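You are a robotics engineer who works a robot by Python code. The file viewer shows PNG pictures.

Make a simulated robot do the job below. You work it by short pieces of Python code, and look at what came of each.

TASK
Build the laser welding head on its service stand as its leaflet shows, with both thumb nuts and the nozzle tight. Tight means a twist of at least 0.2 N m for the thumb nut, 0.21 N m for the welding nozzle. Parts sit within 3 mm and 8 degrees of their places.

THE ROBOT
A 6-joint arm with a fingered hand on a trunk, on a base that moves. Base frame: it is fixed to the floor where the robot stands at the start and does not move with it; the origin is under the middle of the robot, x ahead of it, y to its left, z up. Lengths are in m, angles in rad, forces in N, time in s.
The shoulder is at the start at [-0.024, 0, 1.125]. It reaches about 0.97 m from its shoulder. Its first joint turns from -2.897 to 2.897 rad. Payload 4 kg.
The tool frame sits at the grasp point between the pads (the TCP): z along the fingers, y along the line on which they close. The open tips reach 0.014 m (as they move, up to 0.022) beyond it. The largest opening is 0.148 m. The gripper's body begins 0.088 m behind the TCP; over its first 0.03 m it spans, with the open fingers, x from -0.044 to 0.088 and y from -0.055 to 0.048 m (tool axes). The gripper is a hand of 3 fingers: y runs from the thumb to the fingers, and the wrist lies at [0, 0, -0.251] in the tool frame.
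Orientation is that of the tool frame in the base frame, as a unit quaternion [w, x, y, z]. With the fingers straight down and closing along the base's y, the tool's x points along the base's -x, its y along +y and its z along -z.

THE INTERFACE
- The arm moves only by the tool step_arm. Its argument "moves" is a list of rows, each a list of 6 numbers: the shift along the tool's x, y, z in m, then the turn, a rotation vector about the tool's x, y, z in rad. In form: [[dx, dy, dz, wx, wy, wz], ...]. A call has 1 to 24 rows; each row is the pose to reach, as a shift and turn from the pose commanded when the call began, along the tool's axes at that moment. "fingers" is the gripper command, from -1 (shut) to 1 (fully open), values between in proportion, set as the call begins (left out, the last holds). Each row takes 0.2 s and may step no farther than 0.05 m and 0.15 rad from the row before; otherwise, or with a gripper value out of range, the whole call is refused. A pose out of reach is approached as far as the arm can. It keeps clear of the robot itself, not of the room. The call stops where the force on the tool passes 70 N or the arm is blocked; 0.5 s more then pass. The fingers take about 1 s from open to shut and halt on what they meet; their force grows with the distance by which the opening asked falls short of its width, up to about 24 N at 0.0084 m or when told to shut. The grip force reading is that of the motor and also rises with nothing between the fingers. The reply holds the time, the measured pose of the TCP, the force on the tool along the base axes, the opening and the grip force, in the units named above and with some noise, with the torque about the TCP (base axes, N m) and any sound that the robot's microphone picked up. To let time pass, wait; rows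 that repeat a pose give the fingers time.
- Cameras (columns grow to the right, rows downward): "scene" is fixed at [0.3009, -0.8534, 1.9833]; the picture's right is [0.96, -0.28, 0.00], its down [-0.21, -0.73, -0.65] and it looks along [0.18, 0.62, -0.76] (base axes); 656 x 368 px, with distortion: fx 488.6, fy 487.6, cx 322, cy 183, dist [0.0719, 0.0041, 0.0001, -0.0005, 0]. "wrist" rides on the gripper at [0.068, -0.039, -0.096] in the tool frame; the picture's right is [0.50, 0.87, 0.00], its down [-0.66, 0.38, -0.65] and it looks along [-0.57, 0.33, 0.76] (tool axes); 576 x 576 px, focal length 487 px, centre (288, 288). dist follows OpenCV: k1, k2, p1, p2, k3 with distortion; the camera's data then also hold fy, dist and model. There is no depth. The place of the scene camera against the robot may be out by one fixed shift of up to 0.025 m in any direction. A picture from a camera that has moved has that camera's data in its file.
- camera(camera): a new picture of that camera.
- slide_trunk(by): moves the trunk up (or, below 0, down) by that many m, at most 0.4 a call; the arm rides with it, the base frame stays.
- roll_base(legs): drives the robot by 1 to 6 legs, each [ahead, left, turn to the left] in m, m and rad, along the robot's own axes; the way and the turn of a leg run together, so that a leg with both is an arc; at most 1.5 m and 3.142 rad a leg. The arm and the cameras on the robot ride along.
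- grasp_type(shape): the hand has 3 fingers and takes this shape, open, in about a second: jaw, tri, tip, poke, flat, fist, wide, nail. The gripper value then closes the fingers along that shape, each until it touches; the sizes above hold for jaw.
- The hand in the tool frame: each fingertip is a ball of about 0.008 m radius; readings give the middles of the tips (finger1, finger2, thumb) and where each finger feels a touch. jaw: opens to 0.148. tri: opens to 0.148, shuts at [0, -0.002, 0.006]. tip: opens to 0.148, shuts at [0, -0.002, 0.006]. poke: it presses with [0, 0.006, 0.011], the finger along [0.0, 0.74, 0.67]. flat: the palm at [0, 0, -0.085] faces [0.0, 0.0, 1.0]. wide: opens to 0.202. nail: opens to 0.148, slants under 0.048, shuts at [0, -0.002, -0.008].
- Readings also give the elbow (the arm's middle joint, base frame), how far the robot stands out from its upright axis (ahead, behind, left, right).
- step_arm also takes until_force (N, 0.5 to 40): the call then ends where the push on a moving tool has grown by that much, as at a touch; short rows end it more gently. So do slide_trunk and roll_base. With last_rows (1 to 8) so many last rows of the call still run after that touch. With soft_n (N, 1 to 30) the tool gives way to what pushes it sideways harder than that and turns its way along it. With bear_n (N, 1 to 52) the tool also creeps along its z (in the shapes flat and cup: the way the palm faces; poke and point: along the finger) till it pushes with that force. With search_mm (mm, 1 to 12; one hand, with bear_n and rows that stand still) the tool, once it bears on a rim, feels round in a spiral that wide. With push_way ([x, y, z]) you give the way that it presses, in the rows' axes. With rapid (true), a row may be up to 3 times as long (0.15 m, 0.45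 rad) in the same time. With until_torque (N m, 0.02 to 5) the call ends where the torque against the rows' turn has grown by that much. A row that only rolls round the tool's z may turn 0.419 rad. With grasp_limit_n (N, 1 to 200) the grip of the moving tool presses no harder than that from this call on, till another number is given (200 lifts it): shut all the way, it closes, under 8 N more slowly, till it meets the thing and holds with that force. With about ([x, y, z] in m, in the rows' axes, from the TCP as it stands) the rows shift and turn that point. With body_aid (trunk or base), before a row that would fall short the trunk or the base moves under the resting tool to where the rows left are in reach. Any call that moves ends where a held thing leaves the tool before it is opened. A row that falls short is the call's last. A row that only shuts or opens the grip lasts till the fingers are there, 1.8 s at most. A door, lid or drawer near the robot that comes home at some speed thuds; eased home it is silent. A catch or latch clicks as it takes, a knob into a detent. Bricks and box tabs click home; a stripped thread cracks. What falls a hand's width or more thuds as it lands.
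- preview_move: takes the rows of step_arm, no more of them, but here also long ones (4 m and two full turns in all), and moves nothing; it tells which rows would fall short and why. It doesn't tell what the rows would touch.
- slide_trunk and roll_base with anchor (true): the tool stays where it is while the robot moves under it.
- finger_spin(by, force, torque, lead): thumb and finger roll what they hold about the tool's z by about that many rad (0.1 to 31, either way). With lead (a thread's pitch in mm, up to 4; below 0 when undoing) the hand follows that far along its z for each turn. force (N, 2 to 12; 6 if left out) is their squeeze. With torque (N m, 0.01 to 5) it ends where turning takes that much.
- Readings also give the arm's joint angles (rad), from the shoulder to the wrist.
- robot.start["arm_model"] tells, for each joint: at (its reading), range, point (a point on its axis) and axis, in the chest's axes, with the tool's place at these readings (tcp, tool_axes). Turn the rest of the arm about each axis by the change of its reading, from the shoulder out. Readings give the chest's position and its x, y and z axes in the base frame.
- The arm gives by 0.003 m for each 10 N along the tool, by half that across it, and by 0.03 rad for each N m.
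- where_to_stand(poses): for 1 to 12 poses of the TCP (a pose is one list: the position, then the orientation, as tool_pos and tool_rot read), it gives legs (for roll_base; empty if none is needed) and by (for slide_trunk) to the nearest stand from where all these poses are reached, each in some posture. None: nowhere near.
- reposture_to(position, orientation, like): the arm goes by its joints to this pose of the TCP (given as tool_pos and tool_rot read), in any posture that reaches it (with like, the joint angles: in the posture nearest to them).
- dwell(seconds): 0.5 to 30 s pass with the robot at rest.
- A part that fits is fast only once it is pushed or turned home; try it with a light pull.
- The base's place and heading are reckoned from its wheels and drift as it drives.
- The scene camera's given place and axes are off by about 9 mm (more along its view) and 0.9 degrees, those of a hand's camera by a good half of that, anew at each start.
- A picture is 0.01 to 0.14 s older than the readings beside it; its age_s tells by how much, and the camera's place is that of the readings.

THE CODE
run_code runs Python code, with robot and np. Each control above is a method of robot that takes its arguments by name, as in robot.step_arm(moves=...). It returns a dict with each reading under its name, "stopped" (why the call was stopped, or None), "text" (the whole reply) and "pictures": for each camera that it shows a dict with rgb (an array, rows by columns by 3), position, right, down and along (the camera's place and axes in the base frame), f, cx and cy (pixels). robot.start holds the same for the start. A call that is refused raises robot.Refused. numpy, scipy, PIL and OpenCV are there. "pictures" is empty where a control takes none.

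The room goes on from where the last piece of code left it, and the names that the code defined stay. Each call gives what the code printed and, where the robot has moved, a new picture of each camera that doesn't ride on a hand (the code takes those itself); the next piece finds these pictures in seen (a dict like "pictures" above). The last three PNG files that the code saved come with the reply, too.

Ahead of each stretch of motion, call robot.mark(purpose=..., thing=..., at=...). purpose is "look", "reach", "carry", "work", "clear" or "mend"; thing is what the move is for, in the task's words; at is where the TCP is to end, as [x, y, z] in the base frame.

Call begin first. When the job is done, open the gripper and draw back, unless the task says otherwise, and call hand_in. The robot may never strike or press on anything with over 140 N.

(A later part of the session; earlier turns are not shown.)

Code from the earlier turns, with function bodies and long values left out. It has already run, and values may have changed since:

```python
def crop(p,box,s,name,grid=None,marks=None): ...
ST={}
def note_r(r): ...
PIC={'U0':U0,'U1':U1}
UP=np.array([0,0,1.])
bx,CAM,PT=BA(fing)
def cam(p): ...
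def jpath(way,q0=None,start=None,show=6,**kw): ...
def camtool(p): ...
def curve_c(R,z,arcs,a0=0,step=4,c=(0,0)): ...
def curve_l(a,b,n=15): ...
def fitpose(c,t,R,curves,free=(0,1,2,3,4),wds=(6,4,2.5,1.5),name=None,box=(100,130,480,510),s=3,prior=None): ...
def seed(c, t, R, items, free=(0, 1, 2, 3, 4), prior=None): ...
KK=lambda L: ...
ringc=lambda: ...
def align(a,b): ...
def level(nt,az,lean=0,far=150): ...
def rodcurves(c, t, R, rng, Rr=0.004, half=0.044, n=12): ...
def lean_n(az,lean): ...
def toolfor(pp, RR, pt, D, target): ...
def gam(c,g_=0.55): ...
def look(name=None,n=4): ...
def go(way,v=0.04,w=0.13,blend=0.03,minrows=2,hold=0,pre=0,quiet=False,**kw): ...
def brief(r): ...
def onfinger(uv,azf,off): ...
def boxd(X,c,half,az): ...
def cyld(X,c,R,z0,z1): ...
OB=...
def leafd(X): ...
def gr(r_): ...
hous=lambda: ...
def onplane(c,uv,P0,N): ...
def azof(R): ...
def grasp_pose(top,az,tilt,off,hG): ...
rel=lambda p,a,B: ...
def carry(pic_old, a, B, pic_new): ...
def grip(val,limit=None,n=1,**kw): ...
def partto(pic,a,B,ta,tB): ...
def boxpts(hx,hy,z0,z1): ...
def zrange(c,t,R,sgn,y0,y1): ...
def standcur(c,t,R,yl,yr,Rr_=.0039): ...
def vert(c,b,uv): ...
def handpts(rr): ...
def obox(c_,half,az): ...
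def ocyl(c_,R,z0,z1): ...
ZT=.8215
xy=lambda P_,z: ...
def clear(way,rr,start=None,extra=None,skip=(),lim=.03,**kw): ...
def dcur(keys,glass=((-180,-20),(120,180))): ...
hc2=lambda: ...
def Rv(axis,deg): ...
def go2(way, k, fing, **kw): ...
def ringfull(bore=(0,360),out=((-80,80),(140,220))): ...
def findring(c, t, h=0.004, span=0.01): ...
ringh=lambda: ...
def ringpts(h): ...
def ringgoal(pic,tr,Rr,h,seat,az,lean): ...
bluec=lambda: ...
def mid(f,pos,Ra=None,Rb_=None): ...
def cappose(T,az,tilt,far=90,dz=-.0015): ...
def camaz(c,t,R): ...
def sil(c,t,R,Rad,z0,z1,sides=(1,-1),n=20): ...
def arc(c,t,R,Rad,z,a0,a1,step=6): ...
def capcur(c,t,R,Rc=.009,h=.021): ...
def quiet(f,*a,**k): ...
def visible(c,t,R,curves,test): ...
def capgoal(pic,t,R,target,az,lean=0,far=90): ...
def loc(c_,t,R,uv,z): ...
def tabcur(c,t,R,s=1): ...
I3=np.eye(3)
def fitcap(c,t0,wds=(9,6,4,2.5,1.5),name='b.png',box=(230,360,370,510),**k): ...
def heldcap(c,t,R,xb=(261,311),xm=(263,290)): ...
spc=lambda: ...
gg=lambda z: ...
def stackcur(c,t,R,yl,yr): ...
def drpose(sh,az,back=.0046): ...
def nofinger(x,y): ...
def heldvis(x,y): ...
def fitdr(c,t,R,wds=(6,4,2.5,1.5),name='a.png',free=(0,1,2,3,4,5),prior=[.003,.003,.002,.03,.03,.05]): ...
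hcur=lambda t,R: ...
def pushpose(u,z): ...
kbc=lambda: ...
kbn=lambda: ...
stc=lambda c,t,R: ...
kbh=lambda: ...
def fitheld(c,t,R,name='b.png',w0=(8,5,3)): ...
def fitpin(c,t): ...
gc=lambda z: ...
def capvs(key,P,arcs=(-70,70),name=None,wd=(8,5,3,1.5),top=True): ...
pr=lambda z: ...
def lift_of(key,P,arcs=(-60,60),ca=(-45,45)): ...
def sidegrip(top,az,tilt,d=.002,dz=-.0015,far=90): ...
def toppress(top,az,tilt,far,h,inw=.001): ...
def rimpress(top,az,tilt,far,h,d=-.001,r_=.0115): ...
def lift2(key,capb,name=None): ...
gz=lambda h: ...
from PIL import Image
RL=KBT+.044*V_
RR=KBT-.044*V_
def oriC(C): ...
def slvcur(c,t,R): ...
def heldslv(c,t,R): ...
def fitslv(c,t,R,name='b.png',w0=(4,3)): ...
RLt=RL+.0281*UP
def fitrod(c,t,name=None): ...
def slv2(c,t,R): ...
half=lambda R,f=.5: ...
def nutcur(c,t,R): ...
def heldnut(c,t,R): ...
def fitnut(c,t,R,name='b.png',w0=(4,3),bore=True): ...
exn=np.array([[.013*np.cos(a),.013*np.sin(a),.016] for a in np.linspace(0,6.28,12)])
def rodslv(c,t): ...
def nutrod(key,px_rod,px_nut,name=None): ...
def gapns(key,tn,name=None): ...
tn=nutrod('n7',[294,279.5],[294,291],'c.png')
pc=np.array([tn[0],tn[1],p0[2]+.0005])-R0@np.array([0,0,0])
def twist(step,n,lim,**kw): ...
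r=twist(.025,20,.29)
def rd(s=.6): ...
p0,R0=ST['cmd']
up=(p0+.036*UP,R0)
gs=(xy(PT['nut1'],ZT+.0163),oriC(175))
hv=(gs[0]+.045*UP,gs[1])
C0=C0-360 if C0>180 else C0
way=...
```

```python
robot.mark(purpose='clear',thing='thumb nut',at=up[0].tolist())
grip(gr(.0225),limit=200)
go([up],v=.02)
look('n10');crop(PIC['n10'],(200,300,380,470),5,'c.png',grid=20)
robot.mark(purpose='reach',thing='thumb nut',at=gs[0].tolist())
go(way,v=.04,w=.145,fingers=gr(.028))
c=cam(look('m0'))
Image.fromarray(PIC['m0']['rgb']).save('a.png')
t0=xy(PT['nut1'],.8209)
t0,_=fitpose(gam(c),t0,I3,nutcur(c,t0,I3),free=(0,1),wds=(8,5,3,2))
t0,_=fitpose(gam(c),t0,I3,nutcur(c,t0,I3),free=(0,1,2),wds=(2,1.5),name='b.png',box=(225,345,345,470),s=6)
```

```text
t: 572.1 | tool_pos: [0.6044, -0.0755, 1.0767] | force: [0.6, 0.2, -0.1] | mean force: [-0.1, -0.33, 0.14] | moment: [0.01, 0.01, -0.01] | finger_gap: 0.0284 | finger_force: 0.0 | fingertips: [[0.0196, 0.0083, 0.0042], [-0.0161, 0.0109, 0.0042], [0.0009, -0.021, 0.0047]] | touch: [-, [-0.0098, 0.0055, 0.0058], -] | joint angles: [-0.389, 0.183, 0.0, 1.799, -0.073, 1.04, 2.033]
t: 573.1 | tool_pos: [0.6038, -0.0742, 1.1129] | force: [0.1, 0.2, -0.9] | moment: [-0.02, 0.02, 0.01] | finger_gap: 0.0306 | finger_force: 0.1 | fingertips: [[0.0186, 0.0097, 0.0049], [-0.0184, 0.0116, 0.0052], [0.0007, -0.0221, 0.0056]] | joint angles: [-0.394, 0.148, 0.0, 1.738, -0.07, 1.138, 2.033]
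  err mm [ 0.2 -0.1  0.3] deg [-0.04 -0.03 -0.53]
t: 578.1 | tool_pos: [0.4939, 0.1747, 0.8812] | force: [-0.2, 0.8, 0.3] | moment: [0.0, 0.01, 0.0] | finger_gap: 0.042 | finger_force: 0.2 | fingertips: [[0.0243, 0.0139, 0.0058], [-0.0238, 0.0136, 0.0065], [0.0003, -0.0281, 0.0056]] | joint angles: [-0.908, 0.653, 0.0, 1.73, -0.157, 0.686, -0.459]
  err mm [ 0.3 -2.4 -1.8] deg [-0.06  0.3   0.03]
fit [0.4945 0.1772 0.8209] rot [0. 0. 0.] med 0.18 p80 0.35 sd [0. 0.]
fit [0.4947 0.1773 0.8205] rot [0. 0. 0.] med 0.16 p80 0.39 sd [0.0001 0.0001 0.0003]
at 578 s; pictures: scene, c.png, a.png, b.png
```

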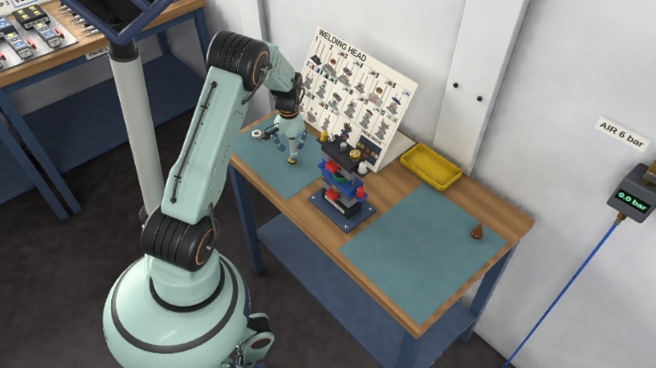

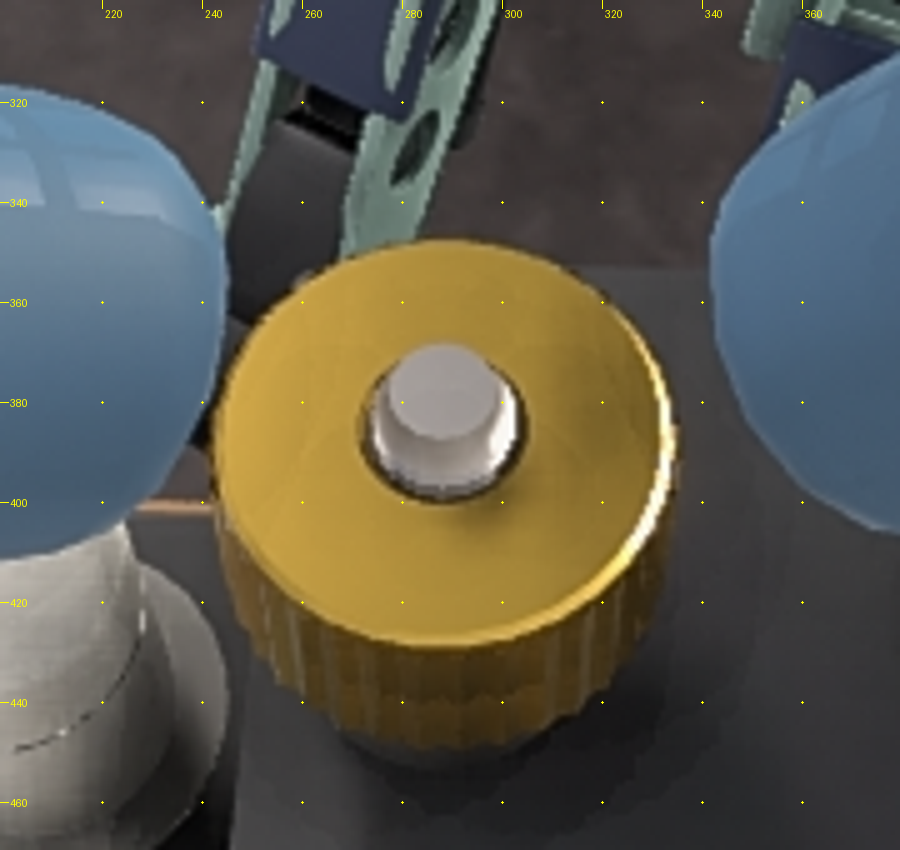

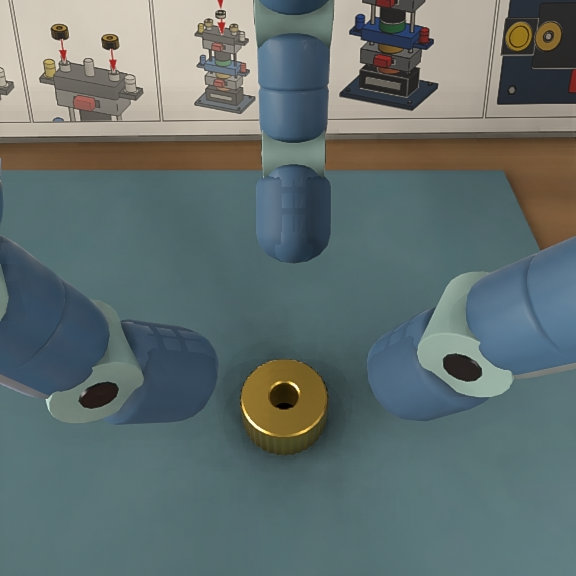

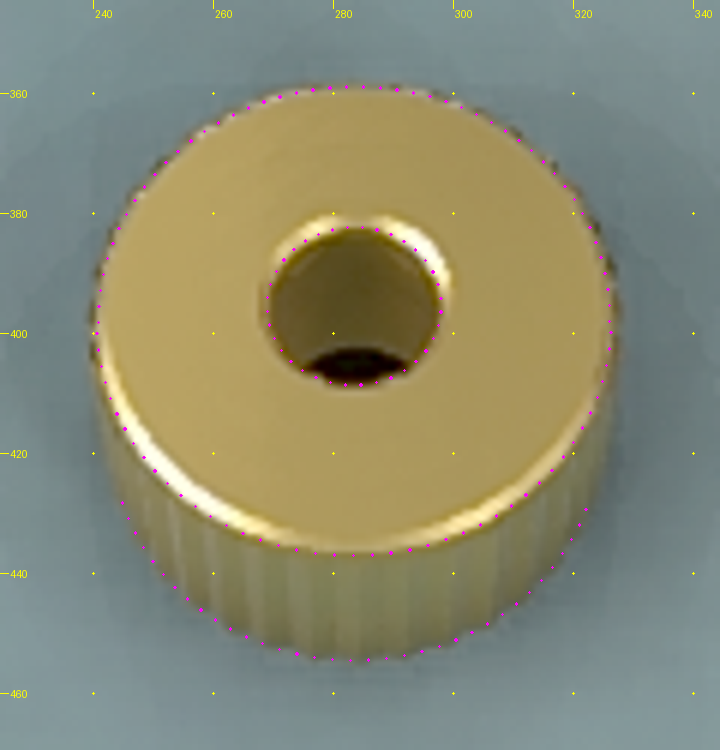

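```python
gs=(t0+.0172*UP,oriC(175))
go([(gs[0]+.006*UP,gs[1])],v=.025,quiet=True)
r=go([gs],v=.004,until_force=2.5)
r=grip(-1,limit=8)
if r['finger_force']<5: r=grip(-1,limit=8)
c=cam(look('m1'))
p_,Q=camtool(PIC['m1'])
t1=p_+Q@np.array([0,.0005,.0166])
t1,_=fitpose(gam(c),t1,I3,heldnut(c,t1,I3),free=(0,1),wds=(8,6,4))
th,Rh=fitnut(c,t1,I3)
print(rel(PIC['m1'],th,Rh)[0],np.degrees(Rh[:2,2]))
OB.pop('nut1',None)
CN=288
hv=capgoal(PIC['m1'],th,I3,RLt+.038*UP,CN-90,far=90)
gl=capgoal(PIC['m1'],th,I3,RL+.0177*UP,CN-90,far=90)
p0,R0=ST['cmd']
way=[(p0+.04*UP,oriC(185)),(np.array([.51,.14,1.04]),oriC(230)),(np.array([.545,.06,1.135]),oriC(268)),hv]
jpath(way,w=.145);clear(way,.0185,extra=exn,lim=.06,w=.145)
```

```text
err mm [-1.8  0.9  0.3] deg [-0.16 -0.02 -0.04]
t: 579.7 | tool_pos: [0.4934, 0.177, 0.8391] | force: [0.2, -0.2, -0.3] | moment: [0.03, -0.02, 0.0] | finger_gap: 0.042 | finger_force: 0.1 | fingertips: [[0.0243, 0.0139, 0.0058], [-0.0238, 0.0136, 0.0065], [0.0003, -0.0281, 0.0056]] | joint angles: [-0.908, 0.74, 0.0, 1.721, -0.19, 0.607, -0.426]
  err mm [-1.6  0.4  0. ] deg [-0.19 -0.16 -0.03]
t: 581.3 | tool_pos: [0.4933, 0.177, 0.839] | force: [0.5, 0.8, 0.0] | mean force: [0.27, 0.07, 0.1] | moment: [-0.03, 0.01, 0.01] | finger_gap: 0.0258 | finger_force: 8.1 | fingertips: [[0.0159, 0.0087, 0.0043], [-0.0157, 0.0091, 0.0053], [0.0008, -0.0196, 0.0055]] | touch: [[0.0113, 0.0063, 0.005], [-0.0116, 0.0055, 0.0047], [-0.0003, -0.0145, 0.0041]] | joint angles: [-0.908, 0.74, 0.0, 1.721, -0.19, 0.607, -0.426]
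fit [0.4936 0.1772 0.8204] rot [0. 0. 0.] med 0.27 p80 0.7 sd [0. 0.]
fit [0.4935 0.1773 0.8204] rot [0.21 1.01 0.  ] med 0.27 p80 0.6 sd [0.0002 0.0001 0.0002 0.0075 0.0064]
fit [0.4935 0.1773 0.8204] rot [ 0.03 -0.07  0.  ] med 0.19 p80 0.56 sd [0.0002 0.0001 0.0002 0.0084 0.0068]
[-0.0003 -0.0004  0.0166] [ 0.9465 -0.2394]
rows 16 bad 0 min|j5| 0.61 max step [0.05 0.06 0.   0.02 0.01 0.06 0.19] end [-0.59  0.14  0.    1.69 -0.08  1.19 -2.85]
clear {'rodL': (38, 'part', 15.0), 'kbT': (56, 'th0', 10.0), 'studS': (48, 'part', 16.0), 'ycapS': (47, 'th0', 11.0), 'slL': (55, 'part', 15.75)}
at 581 s; pictures: scene, b.png
```

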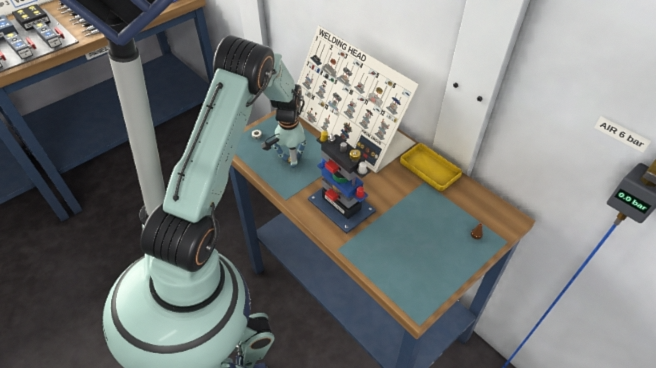

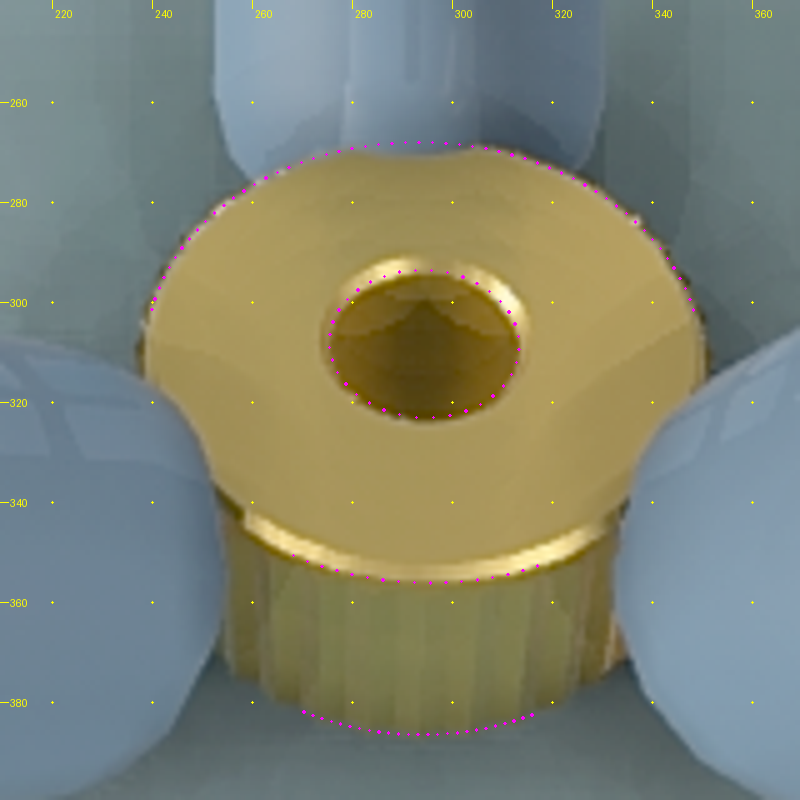

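```python
robot.mark(purpose='carry',thing='thumb nut',at=gl[0].tolist())
go(way,v=.04,w=.14)
c=cam(look('m2'))
t2,R2=fitnut(c,*carry(PIC['m1'],th,Rh,PIC['m2']),name='c.png')
print(rel(PIC['m2'],t2,R2)[0],np.degrees(R2[:2,2]))
tr,_=fitpose(c,RLt,I3,arc(c,RLt,I3,.003,0,115,245,10)+sil(c,RLt,I3,.004,-.010,-.002),free=(0,1),wds=(6,4))
tr=fitrod(c,tr,'b.png');print(tr-RLt)
q,_=fitpose(c,tr,I3,arc(c,tr,I3,.009,-.0183,-130,130,4),free=(0,1,2),wds=(4,3,2,1.5));print(q-tr)
Image.fromarray(PIC['m2']['rgb']).save('a.png')
```

```text
t: 585.0 | tool_pos: [0.5687, 0.0032, 1.136] | force: [0.0, -0.2, -0.4] | moment: [-0.01, 0.0, -0.01] | finger_gap: 0.0254 | finger_force: 7.5 | fingertips: [[0.0159, 0.0087, 0.0043], [-0.0157, 0.0091, 0.0053], [0.0008, -0.0196, 0.0055]] | touch: [[0.0103, 0.0076, 0.0049], [-0.0106, 0.005, 0.005], [0.0005, -0.0145, 0.0048]] | joint angles: [-0.583, 0.14, 0.0, 1.695, -0.072, 1.189, -2.859]
  err mm [ 0.3 -0.4  0.8] deg [ 0.29 -0.11  0.33]
fit [0.5702 0.0047 1.1173] rot [ 0.4  -0.22  0.  ] med 0.33 p80 0.68 sd [0.0002 0.0001 0.0002 0.0092 0.0051]
fit [0.5701 0.0047 1.1173] rot [-0.15 -0.13  0.  ] med 0.24 p80 0.57 sd [0.0002 0.0001 0.0002 0.0097 0.0054]
[-0.0005 -0.0005  0.0165] [0.1038 0.4571]
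fit [0.5697 0.0053 1.0795] rot [0. 0. 0.] med 0.29 p80 0.47 sd [0.0001 0.0001]
fit [0.5697 0.0053 1.0795] rot [0. 0. 0.] med 0.29 p80 0.45 sd [0.0001 0.0001]
[0.0005 0.0008 0.    ]
fit [0.5705 0.0041 1.0846] rot [0. 0. 0.] med 0.1 p80 0.19 sd [0.0002 0.0002 0.0006]
[ 0.0007 -0.0011  0.0051]
at 585 s; pictures: scene, c.png, b.png, a.png
```

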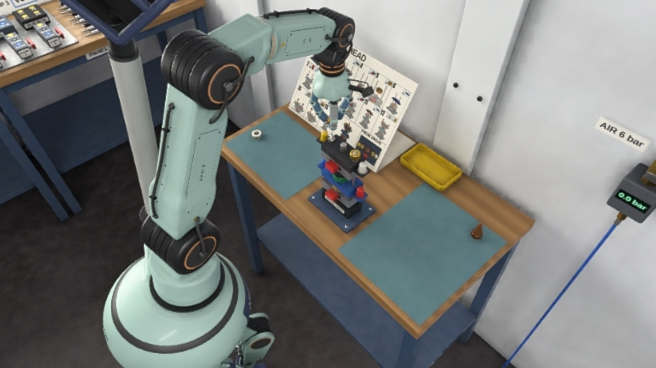

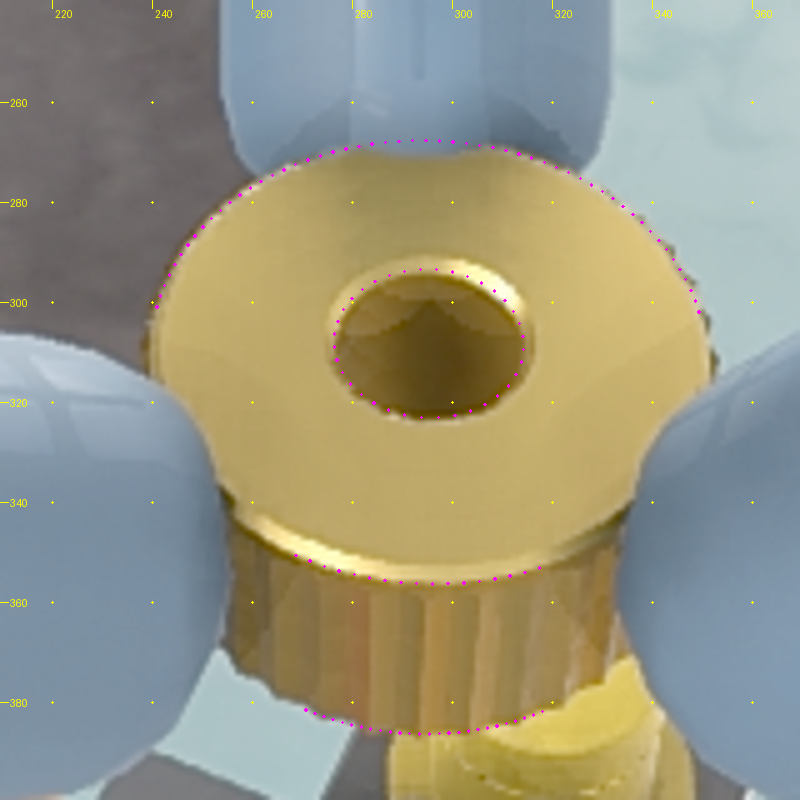

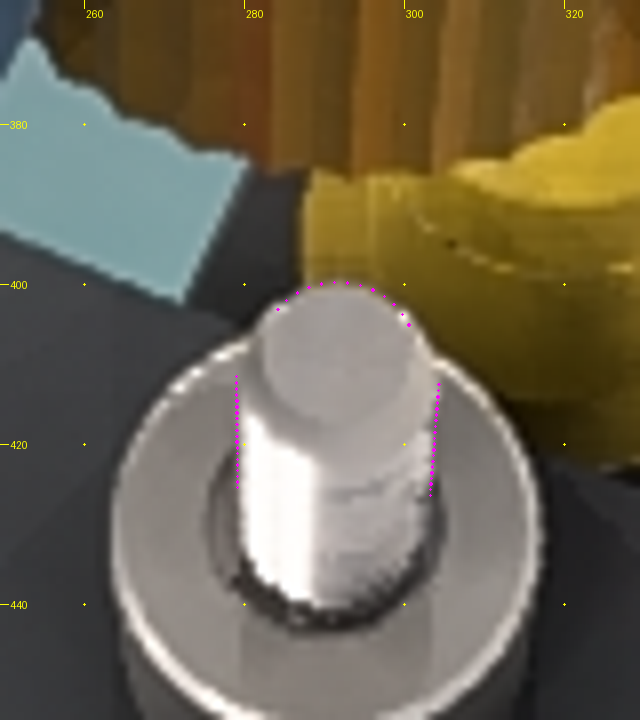

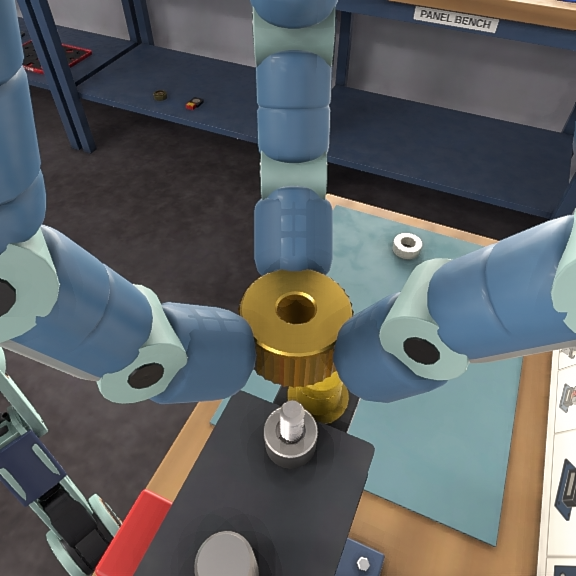

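```python
tr=np.array([.5701,.0049,1.0805])
a=partto(PIC['m2'],t2,I3,tr+.003*UP,I3)
go([a],v=.02)
c=cam(look('m3'))
t3,R3=fitnut(c,*carry(PIC['m2'],t2,R2,PIC['m3']),name='c.png')
print(t3,np.degrees(R3[:2,2]))
q,_=fitpose(gam(c),RL,I3,arc(c,RL,I3,.009,.0003,-65,65,4)+arc(c,RL,I3,.009,.0114,-60,60,4),free=(0,1),wds=(6,4,2,1.5),name='b.png',box=(220,330,360,440),s=7)
print('sleeve',q,'nut-sleeve',(t3-q)*1000)
```

```text
t: 585.9 | tool_pos: [0.5685, 0.0046, 1.1018] | force: [-0.9, -0.6, -0.6] | moment: [0.01, 0.02, -0.04] | finger_gap: 0.0255 | finger_force: 8.1 | fingertips: [[0.0159, 0.0087, 0.0043], [-0.0157, 0.0091, 0.0053], [0.0008, -0.0196, 0.0055]] | touch: [[0.0117, 0.007, 0.0049], [-0.0109, 0.0053, 0.0053], [0.0015, -0.0142, 0.0046]] | joint angles: [-0.578, 0.169, 0.0, 1.761, -0.075, 1.096, -2.855]
  err mm [-0.6 -0.3  0.7] deg [-0.13  0.02 -0.12]
fit [0.5704 0.0042 1.0844] rot [0.3  0.18 0.  ] med 0.34 p80 0.75 sd [0.0002 0.0001 0.0002 0.0094 0.005 ]
fit [0.5703 0.0043 1.0842] rot [-0.11 -0.16  0.  ] med 0.19 p80 0.51 sd [0.0002 0.0001 0.0002 0.01   0.0056]
[0.5703 0.0043 1.0842] [0.2961 0.6923]
fit [0.5691 0.0052 1.0514] rot [0. 0. 0.] med 0.07 p80 0.17 sd [0.0001 0.    ]
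sleeve [0.5691 0.0052 1.0514] nut-sleeve [ 1.2037 -0.9795 32.8343]
at 586 s; pictures: scene, c.png, b.png
```

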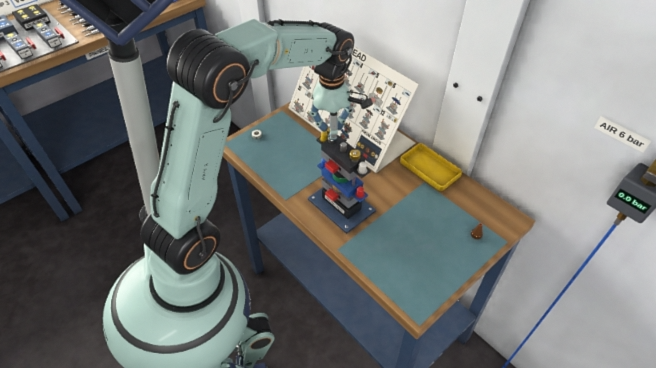

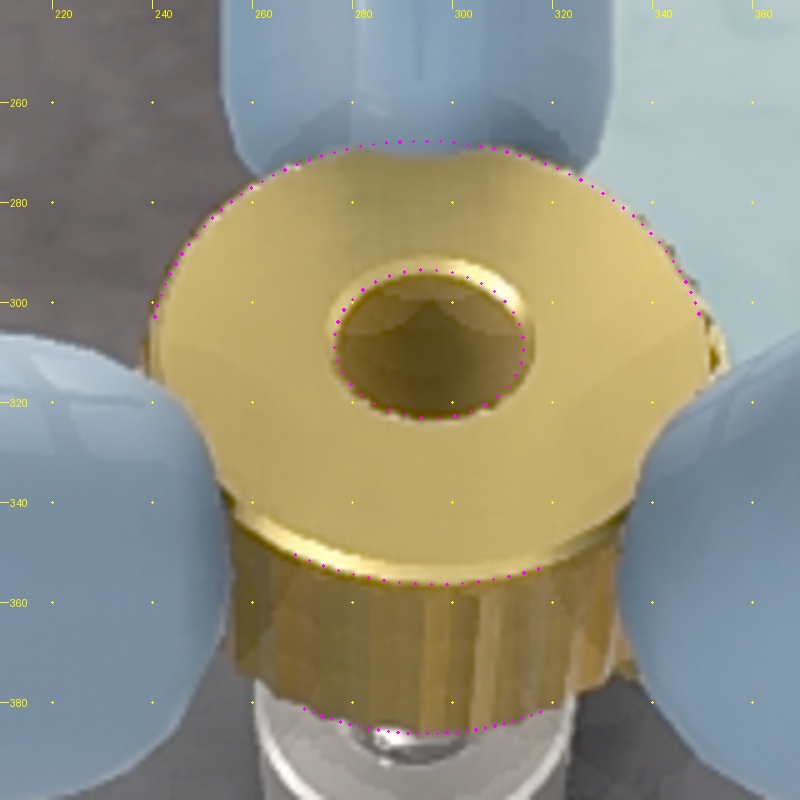

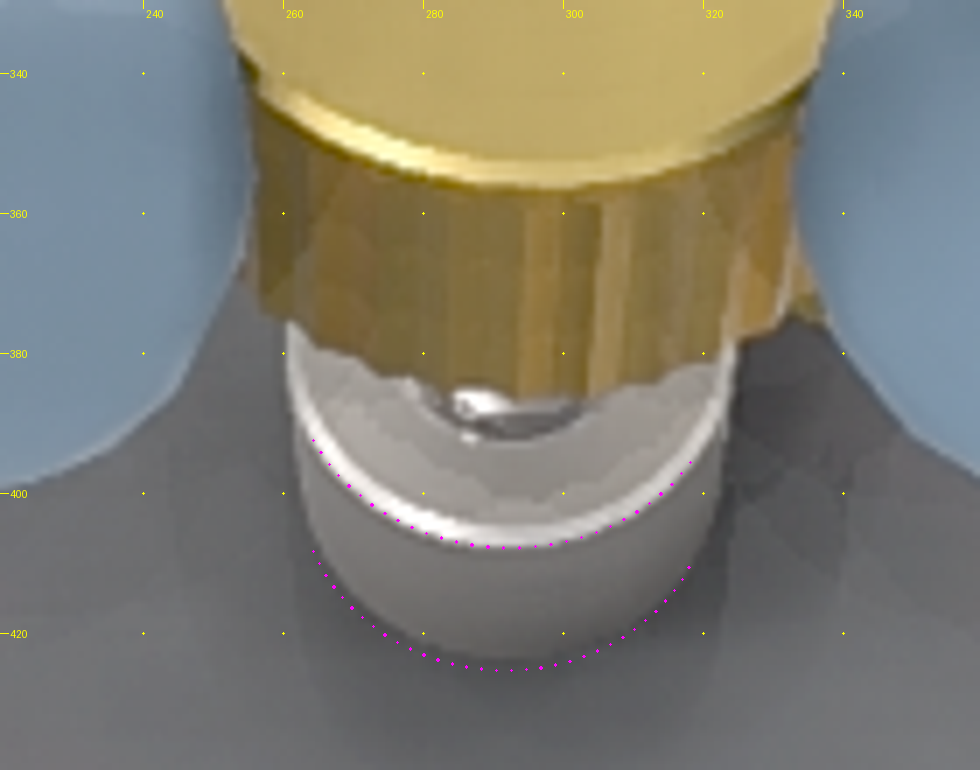

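```python
p0,R0=ST['cmd'];d=np.array([-.0008,.0008,0])
r=go([(p0+d-.001*UP,R0),(p0+d-.019*UP,R0)],v=.003,blend=.001,until_force=2.5)
c=cam(look('m4'))
crop(PIC['m4'],(210,240,370,440),5,'a.png',grid=20)
t4,R4=fitnut(c,*carry(PIC['m3'],t3,R3,PIC['m4']),name='c.png',bore=False)
print(t4,t4-RL,np.degrees(R4[:2,2]),rel(PIC['m4'],t4,R4)[0], np.degrees(ST['cmd'][1][:2,2]))
```

```text
t: 588.4 | tool_pos: [0.5669, 0.0041, 1.0852] | force: [0.2, 0.2, 1.5] | moment: [0.0, -0.02, 0.0] | finger_gap: 0.0253 | finger_force: 8.1 | fingertips: [[0.0159, 0.0087, 0.0043], [-0.0157, 0.0091, 0.0053], [0.0008, -0.0196, 0.0055]] | touch: [[0.0111, 0.0062, 0.0056], [-0.0112, 0.0049, 0.0046], [0.0001, -0.0143, 0.0051]] | joint angles: [-0.579, 0.185, 0.0, 1.789, -0.077, 1.052, -2.85] | stopped in row 9: the force on the tool changed by as much as was asked; the commanded pose now lies on the row's line, as far along as the tool got
  err mm [-1.4  0.3  2.5] deg [ 0.02 -0.04  0.02]
fit [0.5693 0.0054 1.0689] rot [-0.96 -0.24  0.  ] med 0.15 p80 0.44 sd [0.0002 0.0002 0.0002 0.0082 0.005 ]
fit [0.5693 0.0055 1.0688] rot [-0.1  -0.11  0.  ] med 0.11 p80 0.29 sd [0.0002 0.0002 0.0002 0.0083 0.0052]
[0.5693 0.0055 1.0688] [0.0001 0.001  0.0174] [-0.5723 -0.0751] [-0.0003 -0.0007  0.0162] [0.2234 0.4024]
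at 588 s; pictures: scene, a.png, c.png
```

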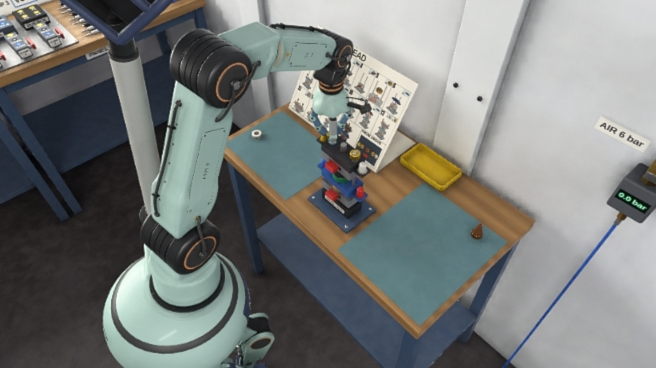

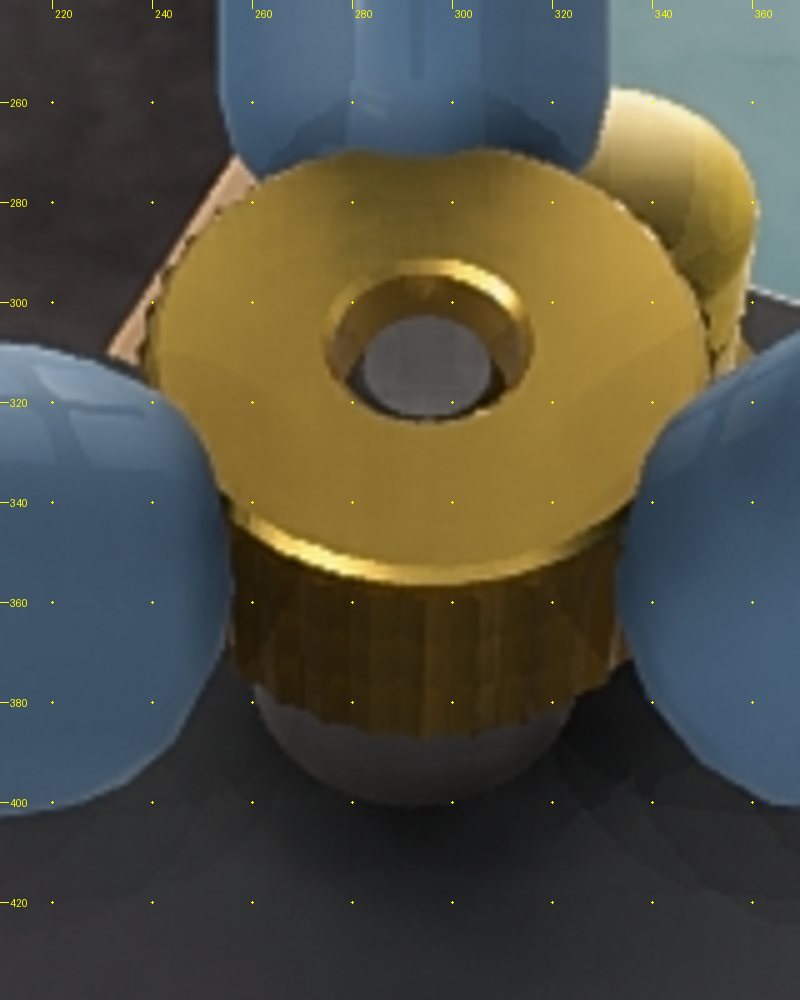

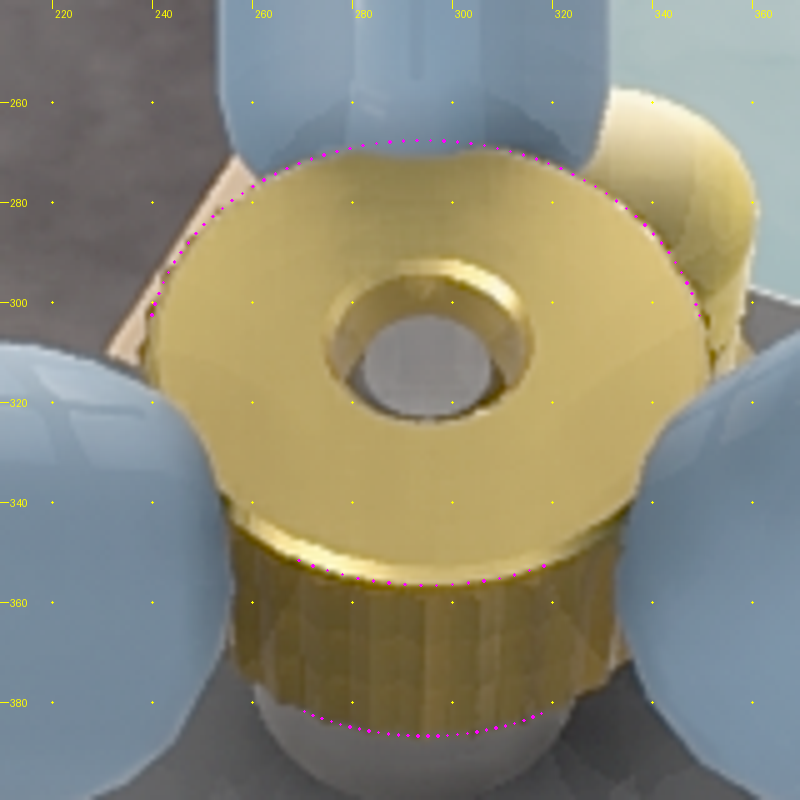

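```python
def roll(ang,dz=0,vmax=.41,pre=0,**kw):
    n=1
    while True:
        ws=np.array([min(1,(i+1)/2.2,(n-i)/2.2) for i in range(n)]);st=ws/ws.sum()*abs(ang)
        if st.max()<=vmax:break
        n+=1
    a=np.cumsum(st)*np.sign(ang)
    rows=[[0]*6]*pre+[[0,0,float(dz*x/ang),0,0,float(x)] for x in a]
    r=robot.step_arm(moves=rows,**kw);note_r(r);brief(r);return r
robot.mark(purpose='work',thing='thumb nut',at=(ST['cmd'][0]-.0057*UP).tolist())
LEAD=.00125/(2*np.pi)
j0=ST['r']['joint angles'][6];ang=2.85-j0
try:
    r=roll(ang,ang*LEAD,until_torque=.15)
except robot.Refused as e:
    print('refused',e);r=roll(ang,0,until_torque=.15)
c=cam(look('m5'))
crop(PIC['m5'],(210,240,370,440),5,'a.png',grid=20)
```

```text
t: 591.9 | tool_pos: [0.5693, 0.0043, 1.0832] | force: [0.0, -0.7, 1.1] | moment: [-0.01, 0.0, 0.03] | finger_gap: 0.0247 | finger_force: 7.9 | fingertips: [[0.0159, 0.0087, 0.0043], [-0.0157, 0.0091, 0.0053], [-0.0005, -0.0195, 0.0053]] | touch: [[0.011, 0.0064, 0.0055], [-0.0108, 0.0048, 0.0053], [-0.0002, -0.0136, 0.0046]] | joint angles: [-0.576, 0.188, 0.0, 1.787, -0.073, 1.052, 2.847]
at 592 s; pictures: scene, a.png
```

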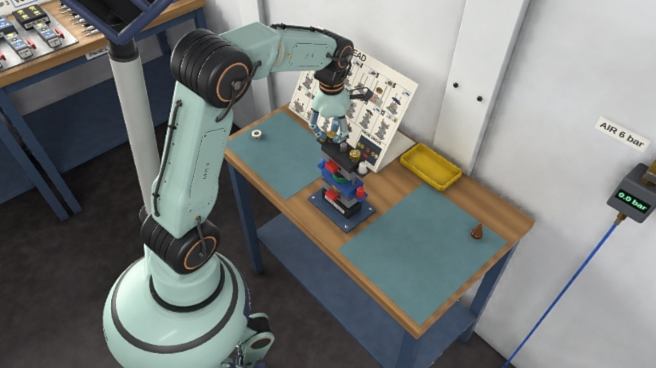

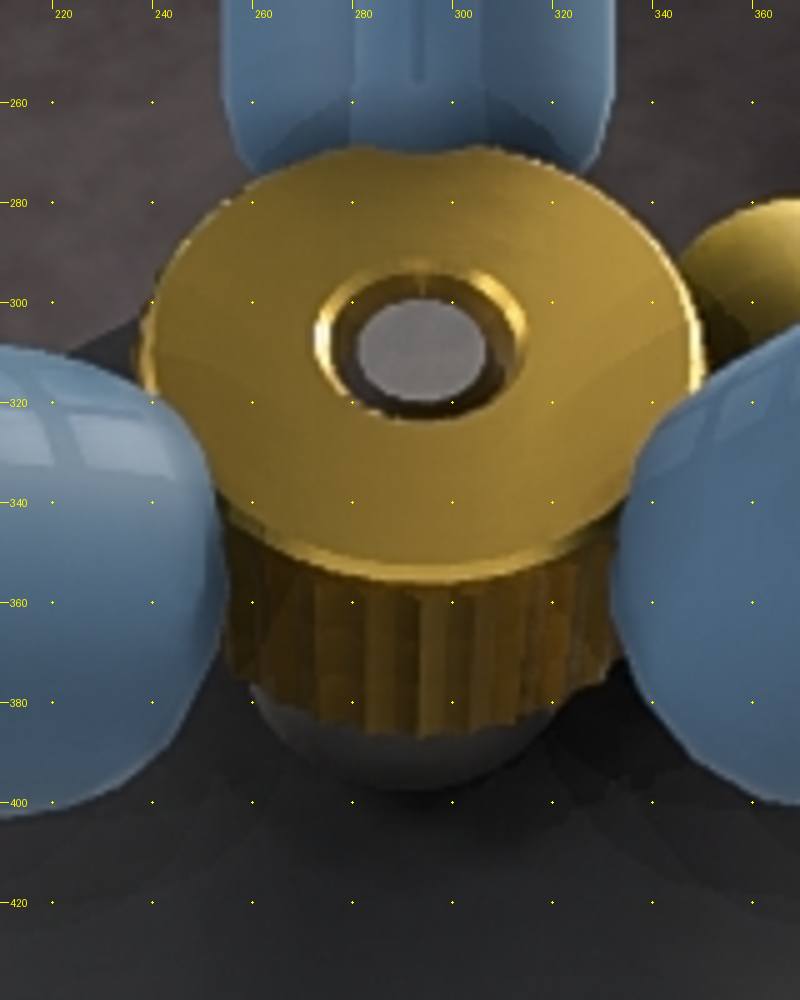

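```python
nutrod('m4',[295,313],[295,308.5]);nutrod('m5',[294,309.5],[293.5,308.5])
TOT=5.697
def stroke(ropen,lim=8,guard=.15,jmax=2.85,lead=None):
    global TOT
    r=robot.step_arm(moves=[[0]*6],fingers=gr(ropen),grasp_limit_n=200);note_r(r)
    if 'touch' in r: print('touch after opening',r['touch'])
    r=roll(-2.9-r['joint angles'][6],0,until_torque=.15)
    if r['stopped']: return r
    r=robot.step_arm(moves=[[0]*6],fingers=-1,grasp_limit_n=lim);note_r(r)
    if r['finger_force']<.6*lim: r=robot.step_arm(moves=[[0]*6],fingers=-1);note_r(r)
    j0=r['joint angles'][6];ang=jmax-j0
    r=roll(ang,ang*(lead or LEAD),until_torque=guard);TOT+=r['joint angles'][6]-j0
    print('TOT',TOT);return r
r=stroke(.022)
c=cam(look('m6'))
crop(PIC['m6'],(210,240,370,440),5,'a.png',grid=20)
```

```text
m4 nut [0.5691 0.0056 1.0687] rod top over nut top mm -2.24 side [0.04 0.05] in tool [-0.0004 -0.0005  0.0164]  0.09 p80 0.32  0.31 p80 0.46
m5 nut [0.568  0.0062 1.0665] rod top over nut top mm -0.99 side [-0.01 -0.05] in tool [-0.0004 -0.0003  0.0164]  0.14 p80 0.34  0.08 p80 0.14
touch after opening [[0.0114, 0.0076, 0.0058], [-0.01, 0.0057, 0.0061], None]
t: 596.6 | tool_pos: [0.5691, 0.0042, 1.0826] | force: [0.1, 0.4, 0.5] | moment: [0.0, 0.02, 0.02] | finger_gap: 0.0264 | finger_force: 0.1 | fingertips: [[0.0165, 0.009, 0.0054], [-0.0176, 0.0108, 0.0064], [-0.0002, -0.0207, 0.0067]] | touch: [[0.011, 0.0063, 0.0061], [-0.0108, 0.0061, 0.0061], [0.0011, -0.0135, 0.0059]] | joint angles: [-0.579, 0.19, 0.0, 1.787, -0.08, 1.054, -2.896]
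t: 601.0 | tool_pos: [0.5692, 0.0049, 1.0814] | force: [0.4, 0.8, 0.0] | moment: [0.0, -0.04, 0.04] | finger_gap: 0.0245 | finger_force: 7.8 | fingertips: [[0.0153, 0.0106, 0.004], [-0.0158, 0.0091, 0.0057], [-0.0001, -0.0191, 0.0049]] | touch: [[0.0109, 0.0078, 0.0058], [-0.0116, 0.006, 0.0049], [0.0008, -0.0135, 0.0054]] | joint angles: [-0.578, 0.188, 0.0, 1.792, -0.079, 1.045, 2.854]
TOT 11.445
at 601 s; pictures: scene, a.png
```

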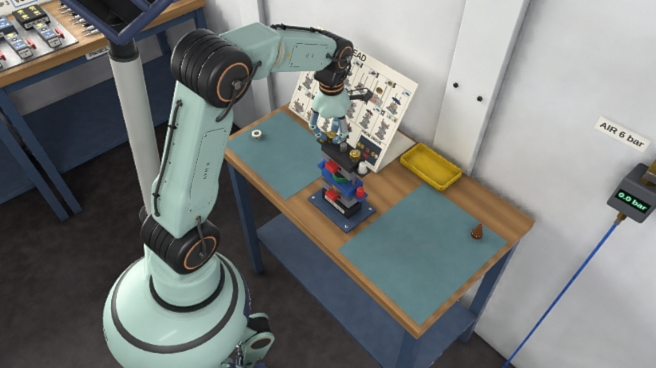

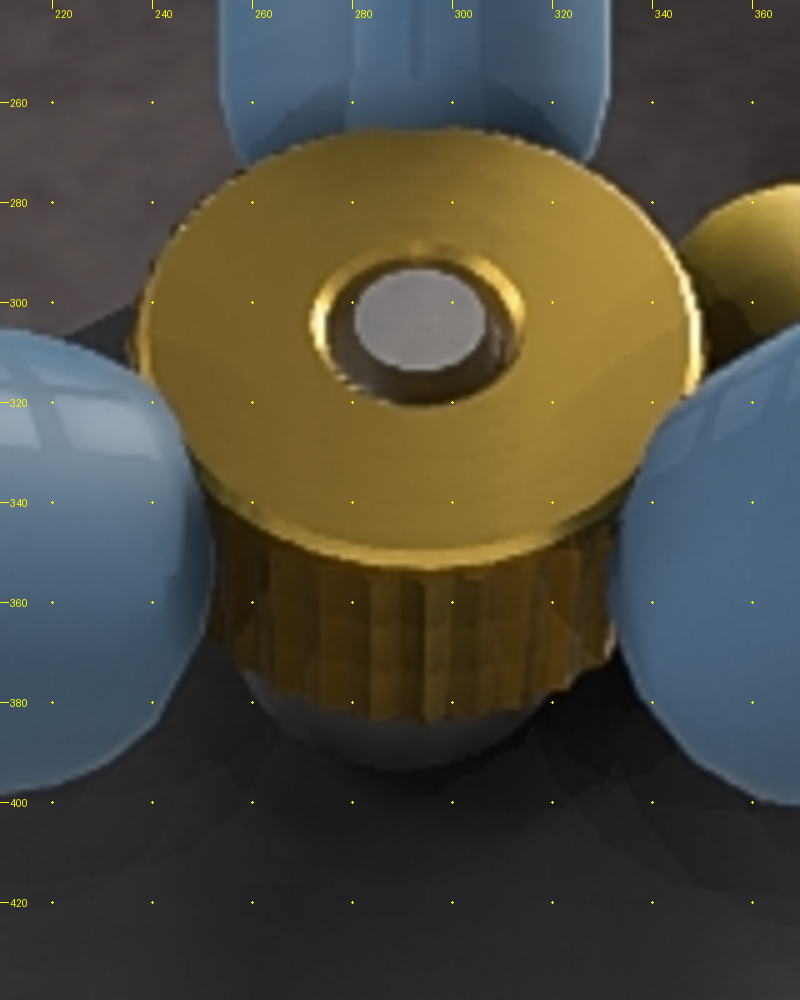

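```python
nutrod('m6',[293.5,303.3],[293,305])
r=stroke(.024)
c=cam(look('m7'))
crop(PIC['m7'],(210,240,370,440),5,'a.png',grid=20)
```

```text
m6 nut [0.5687 0.0052 1.0659] rod top over nut top mm 0.2 side [-0.01 -0.08] in tool [-0.0007 -0.0001  0.0156]  0.18 p80 0.38  0.12 p80 0.19
t: 605.9 | tool_pos: [0.5691, 0.005, 1.0817] | force: [-0.6, -0.2, 0.3] | moment: [0.0, 0.01, 0.0] | finger_gap: 0.0332 | finger_force: 0.1 | fingertips: [[0.0214, 0.0109, 0.0049], [-0.0202, 0.0119, 0.0051], [0.0004, -0.0244, 0.0062]] | joint angles: [-0.579, 0.192, 0.0, 1.787, -0.079, 1.052, -2.906]
t: 610.6 | tool_pos: [0.5682, 0.0051, 1.0792] | force: [0.9, 1.9, 0.2] | moment: [0.0, 0.0, 0.05] | finger_gap: 0.0243 | finger_force: 7.6 | fingertips: [[0.0171, 0.0104, 0.0051], [-0.0164, 0.0087, 0.0047], [-0.0003, -0.0197, 0.0063]] | touch: [[0.0112, 0.0072, 0.0045], [-0.0119, 0.0061, 0.005], [0.0008, -0.0137, 0.0065]] | joint angles: [-0.578, 0.19, 0.0, 1.794, -0.08, 1.042, 2.85]
TOT 17.197000000000003
at 611 s; pictures: scene, a.png
```

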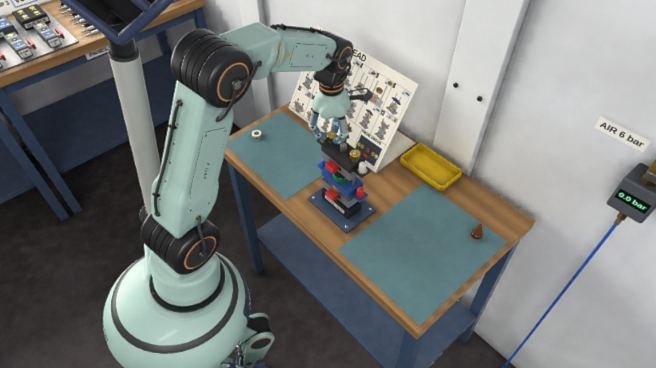

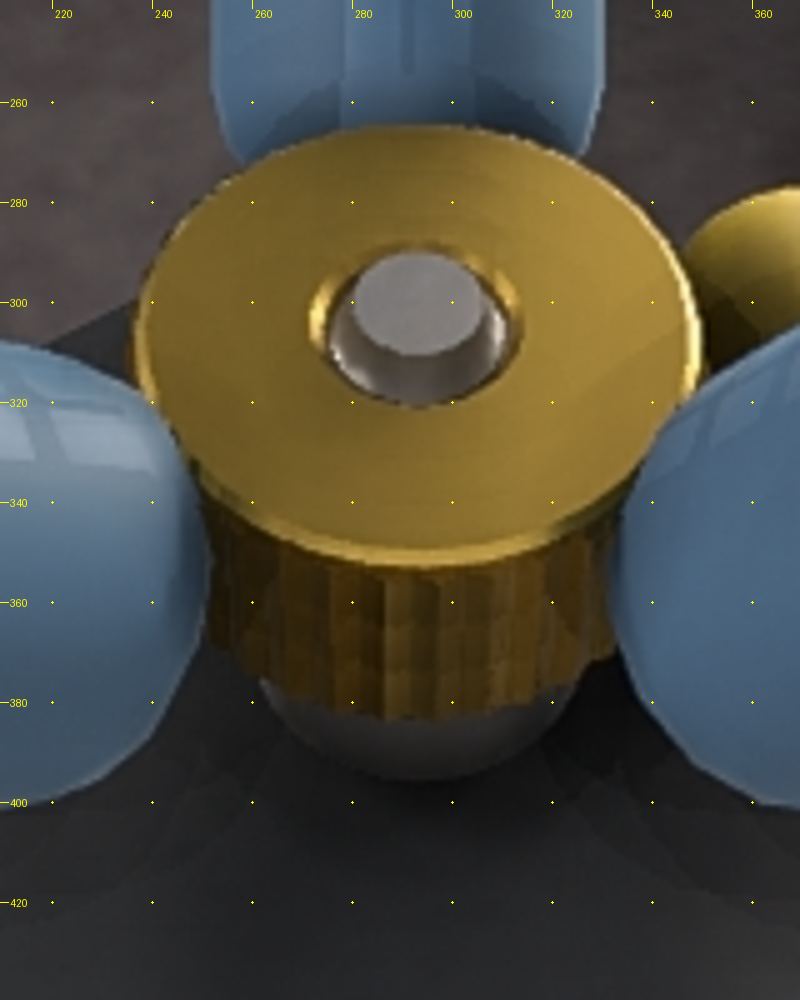

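```python
nutrod('m7',[293.3,300],[293,305])
def back(ropen,rise=0,jmin=-2.9):
    r=robot.step_arm(moves=[[0]*6],fingers=gr(ropen),grasp_limit_n=200);note_r(r)
    if 'touch' in r: print('touch after opening',r['touch'])
    return roll(jmin-r['joint angles'][6],-rise,until_torque=.15)
def shut(lim):
    r=robot.step_arm(moves=[[0]*6],fingers=-1,grasp_limit_n=lim);note_r(r)
    if r['finger_force']<.6*lim: r=robot.step_arm(moves=[[0]*6],fingers=-1);note_r(r)
    return r
def fwd(ang,guard=.15,vmax=.41,lead=None):
    global TOT
    j0=ST['r']['joint angles'][6]
    r=roll(ang,ang*(lead or LEAD),vmax=vmax,until_torque=guard);TOT+=r['joint angles'][6]-j0
    print('TOT',TOT);return r
r=back(.0235,.0008)
if not r['stopped']:
    shut(8);r=fwd(2.85-ST['r']['joint angles'][6])
c=cam(look('m8'))
crop(PIC['m8'],(210,240,370,440),5,'a.png',grid=20)
```

```text
m7 nut [0.5684 0.0055 1.0644] rod top over nut top mm 1.32 side [-0.02 -0.1 ] in tool [-0.0007 -0.      0.0156]  0.17 p80 0.32  0.17 p80 0.24
t: 615.6 | tool_pos: [0.5681, 0.0047, 1.0812] | force: [0.2, 0.2, -0.5] | moment: [0.02, 0.01, -0.01] | finger_gap: 0.0318 | finger_force: 0.1 | fingertips: [[0.0202, 0.0115, 0.0044], [-0.0197, 0.0118, 0.0047], [-0.0001, -0.0245, 0.0058]] | joint angles: [-0.579, 0.188, 0.0, 1.794, -0.08, 1.045, -2.901]
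t: 620.9 | tool_pos: [0.5685, 0.0058, 1.0802] | force: [1.0, 2.8, 0.4] | moment: [0.02, 0.01, 0.16] | finger_gap: 0.0244 | finger_force: 8.1 | fingertips: [[0.0171, 0.0096, 0.0055], [-0.0148, 0.01, 0.0054], [-0.0004, -0.0193, 0.006]] | touch: [[0.012, 0.0075, 0.0056], [-0.0115, 0.0069, 0.0055], [0.0012, -0.0139, 0.0044]] | joint angles: [-0.581, 0.192, 0.0, 1.792, -0.082, 1.045, 2.852]
TOT 22.946
at 621 s; pictures: scene, a.png
```

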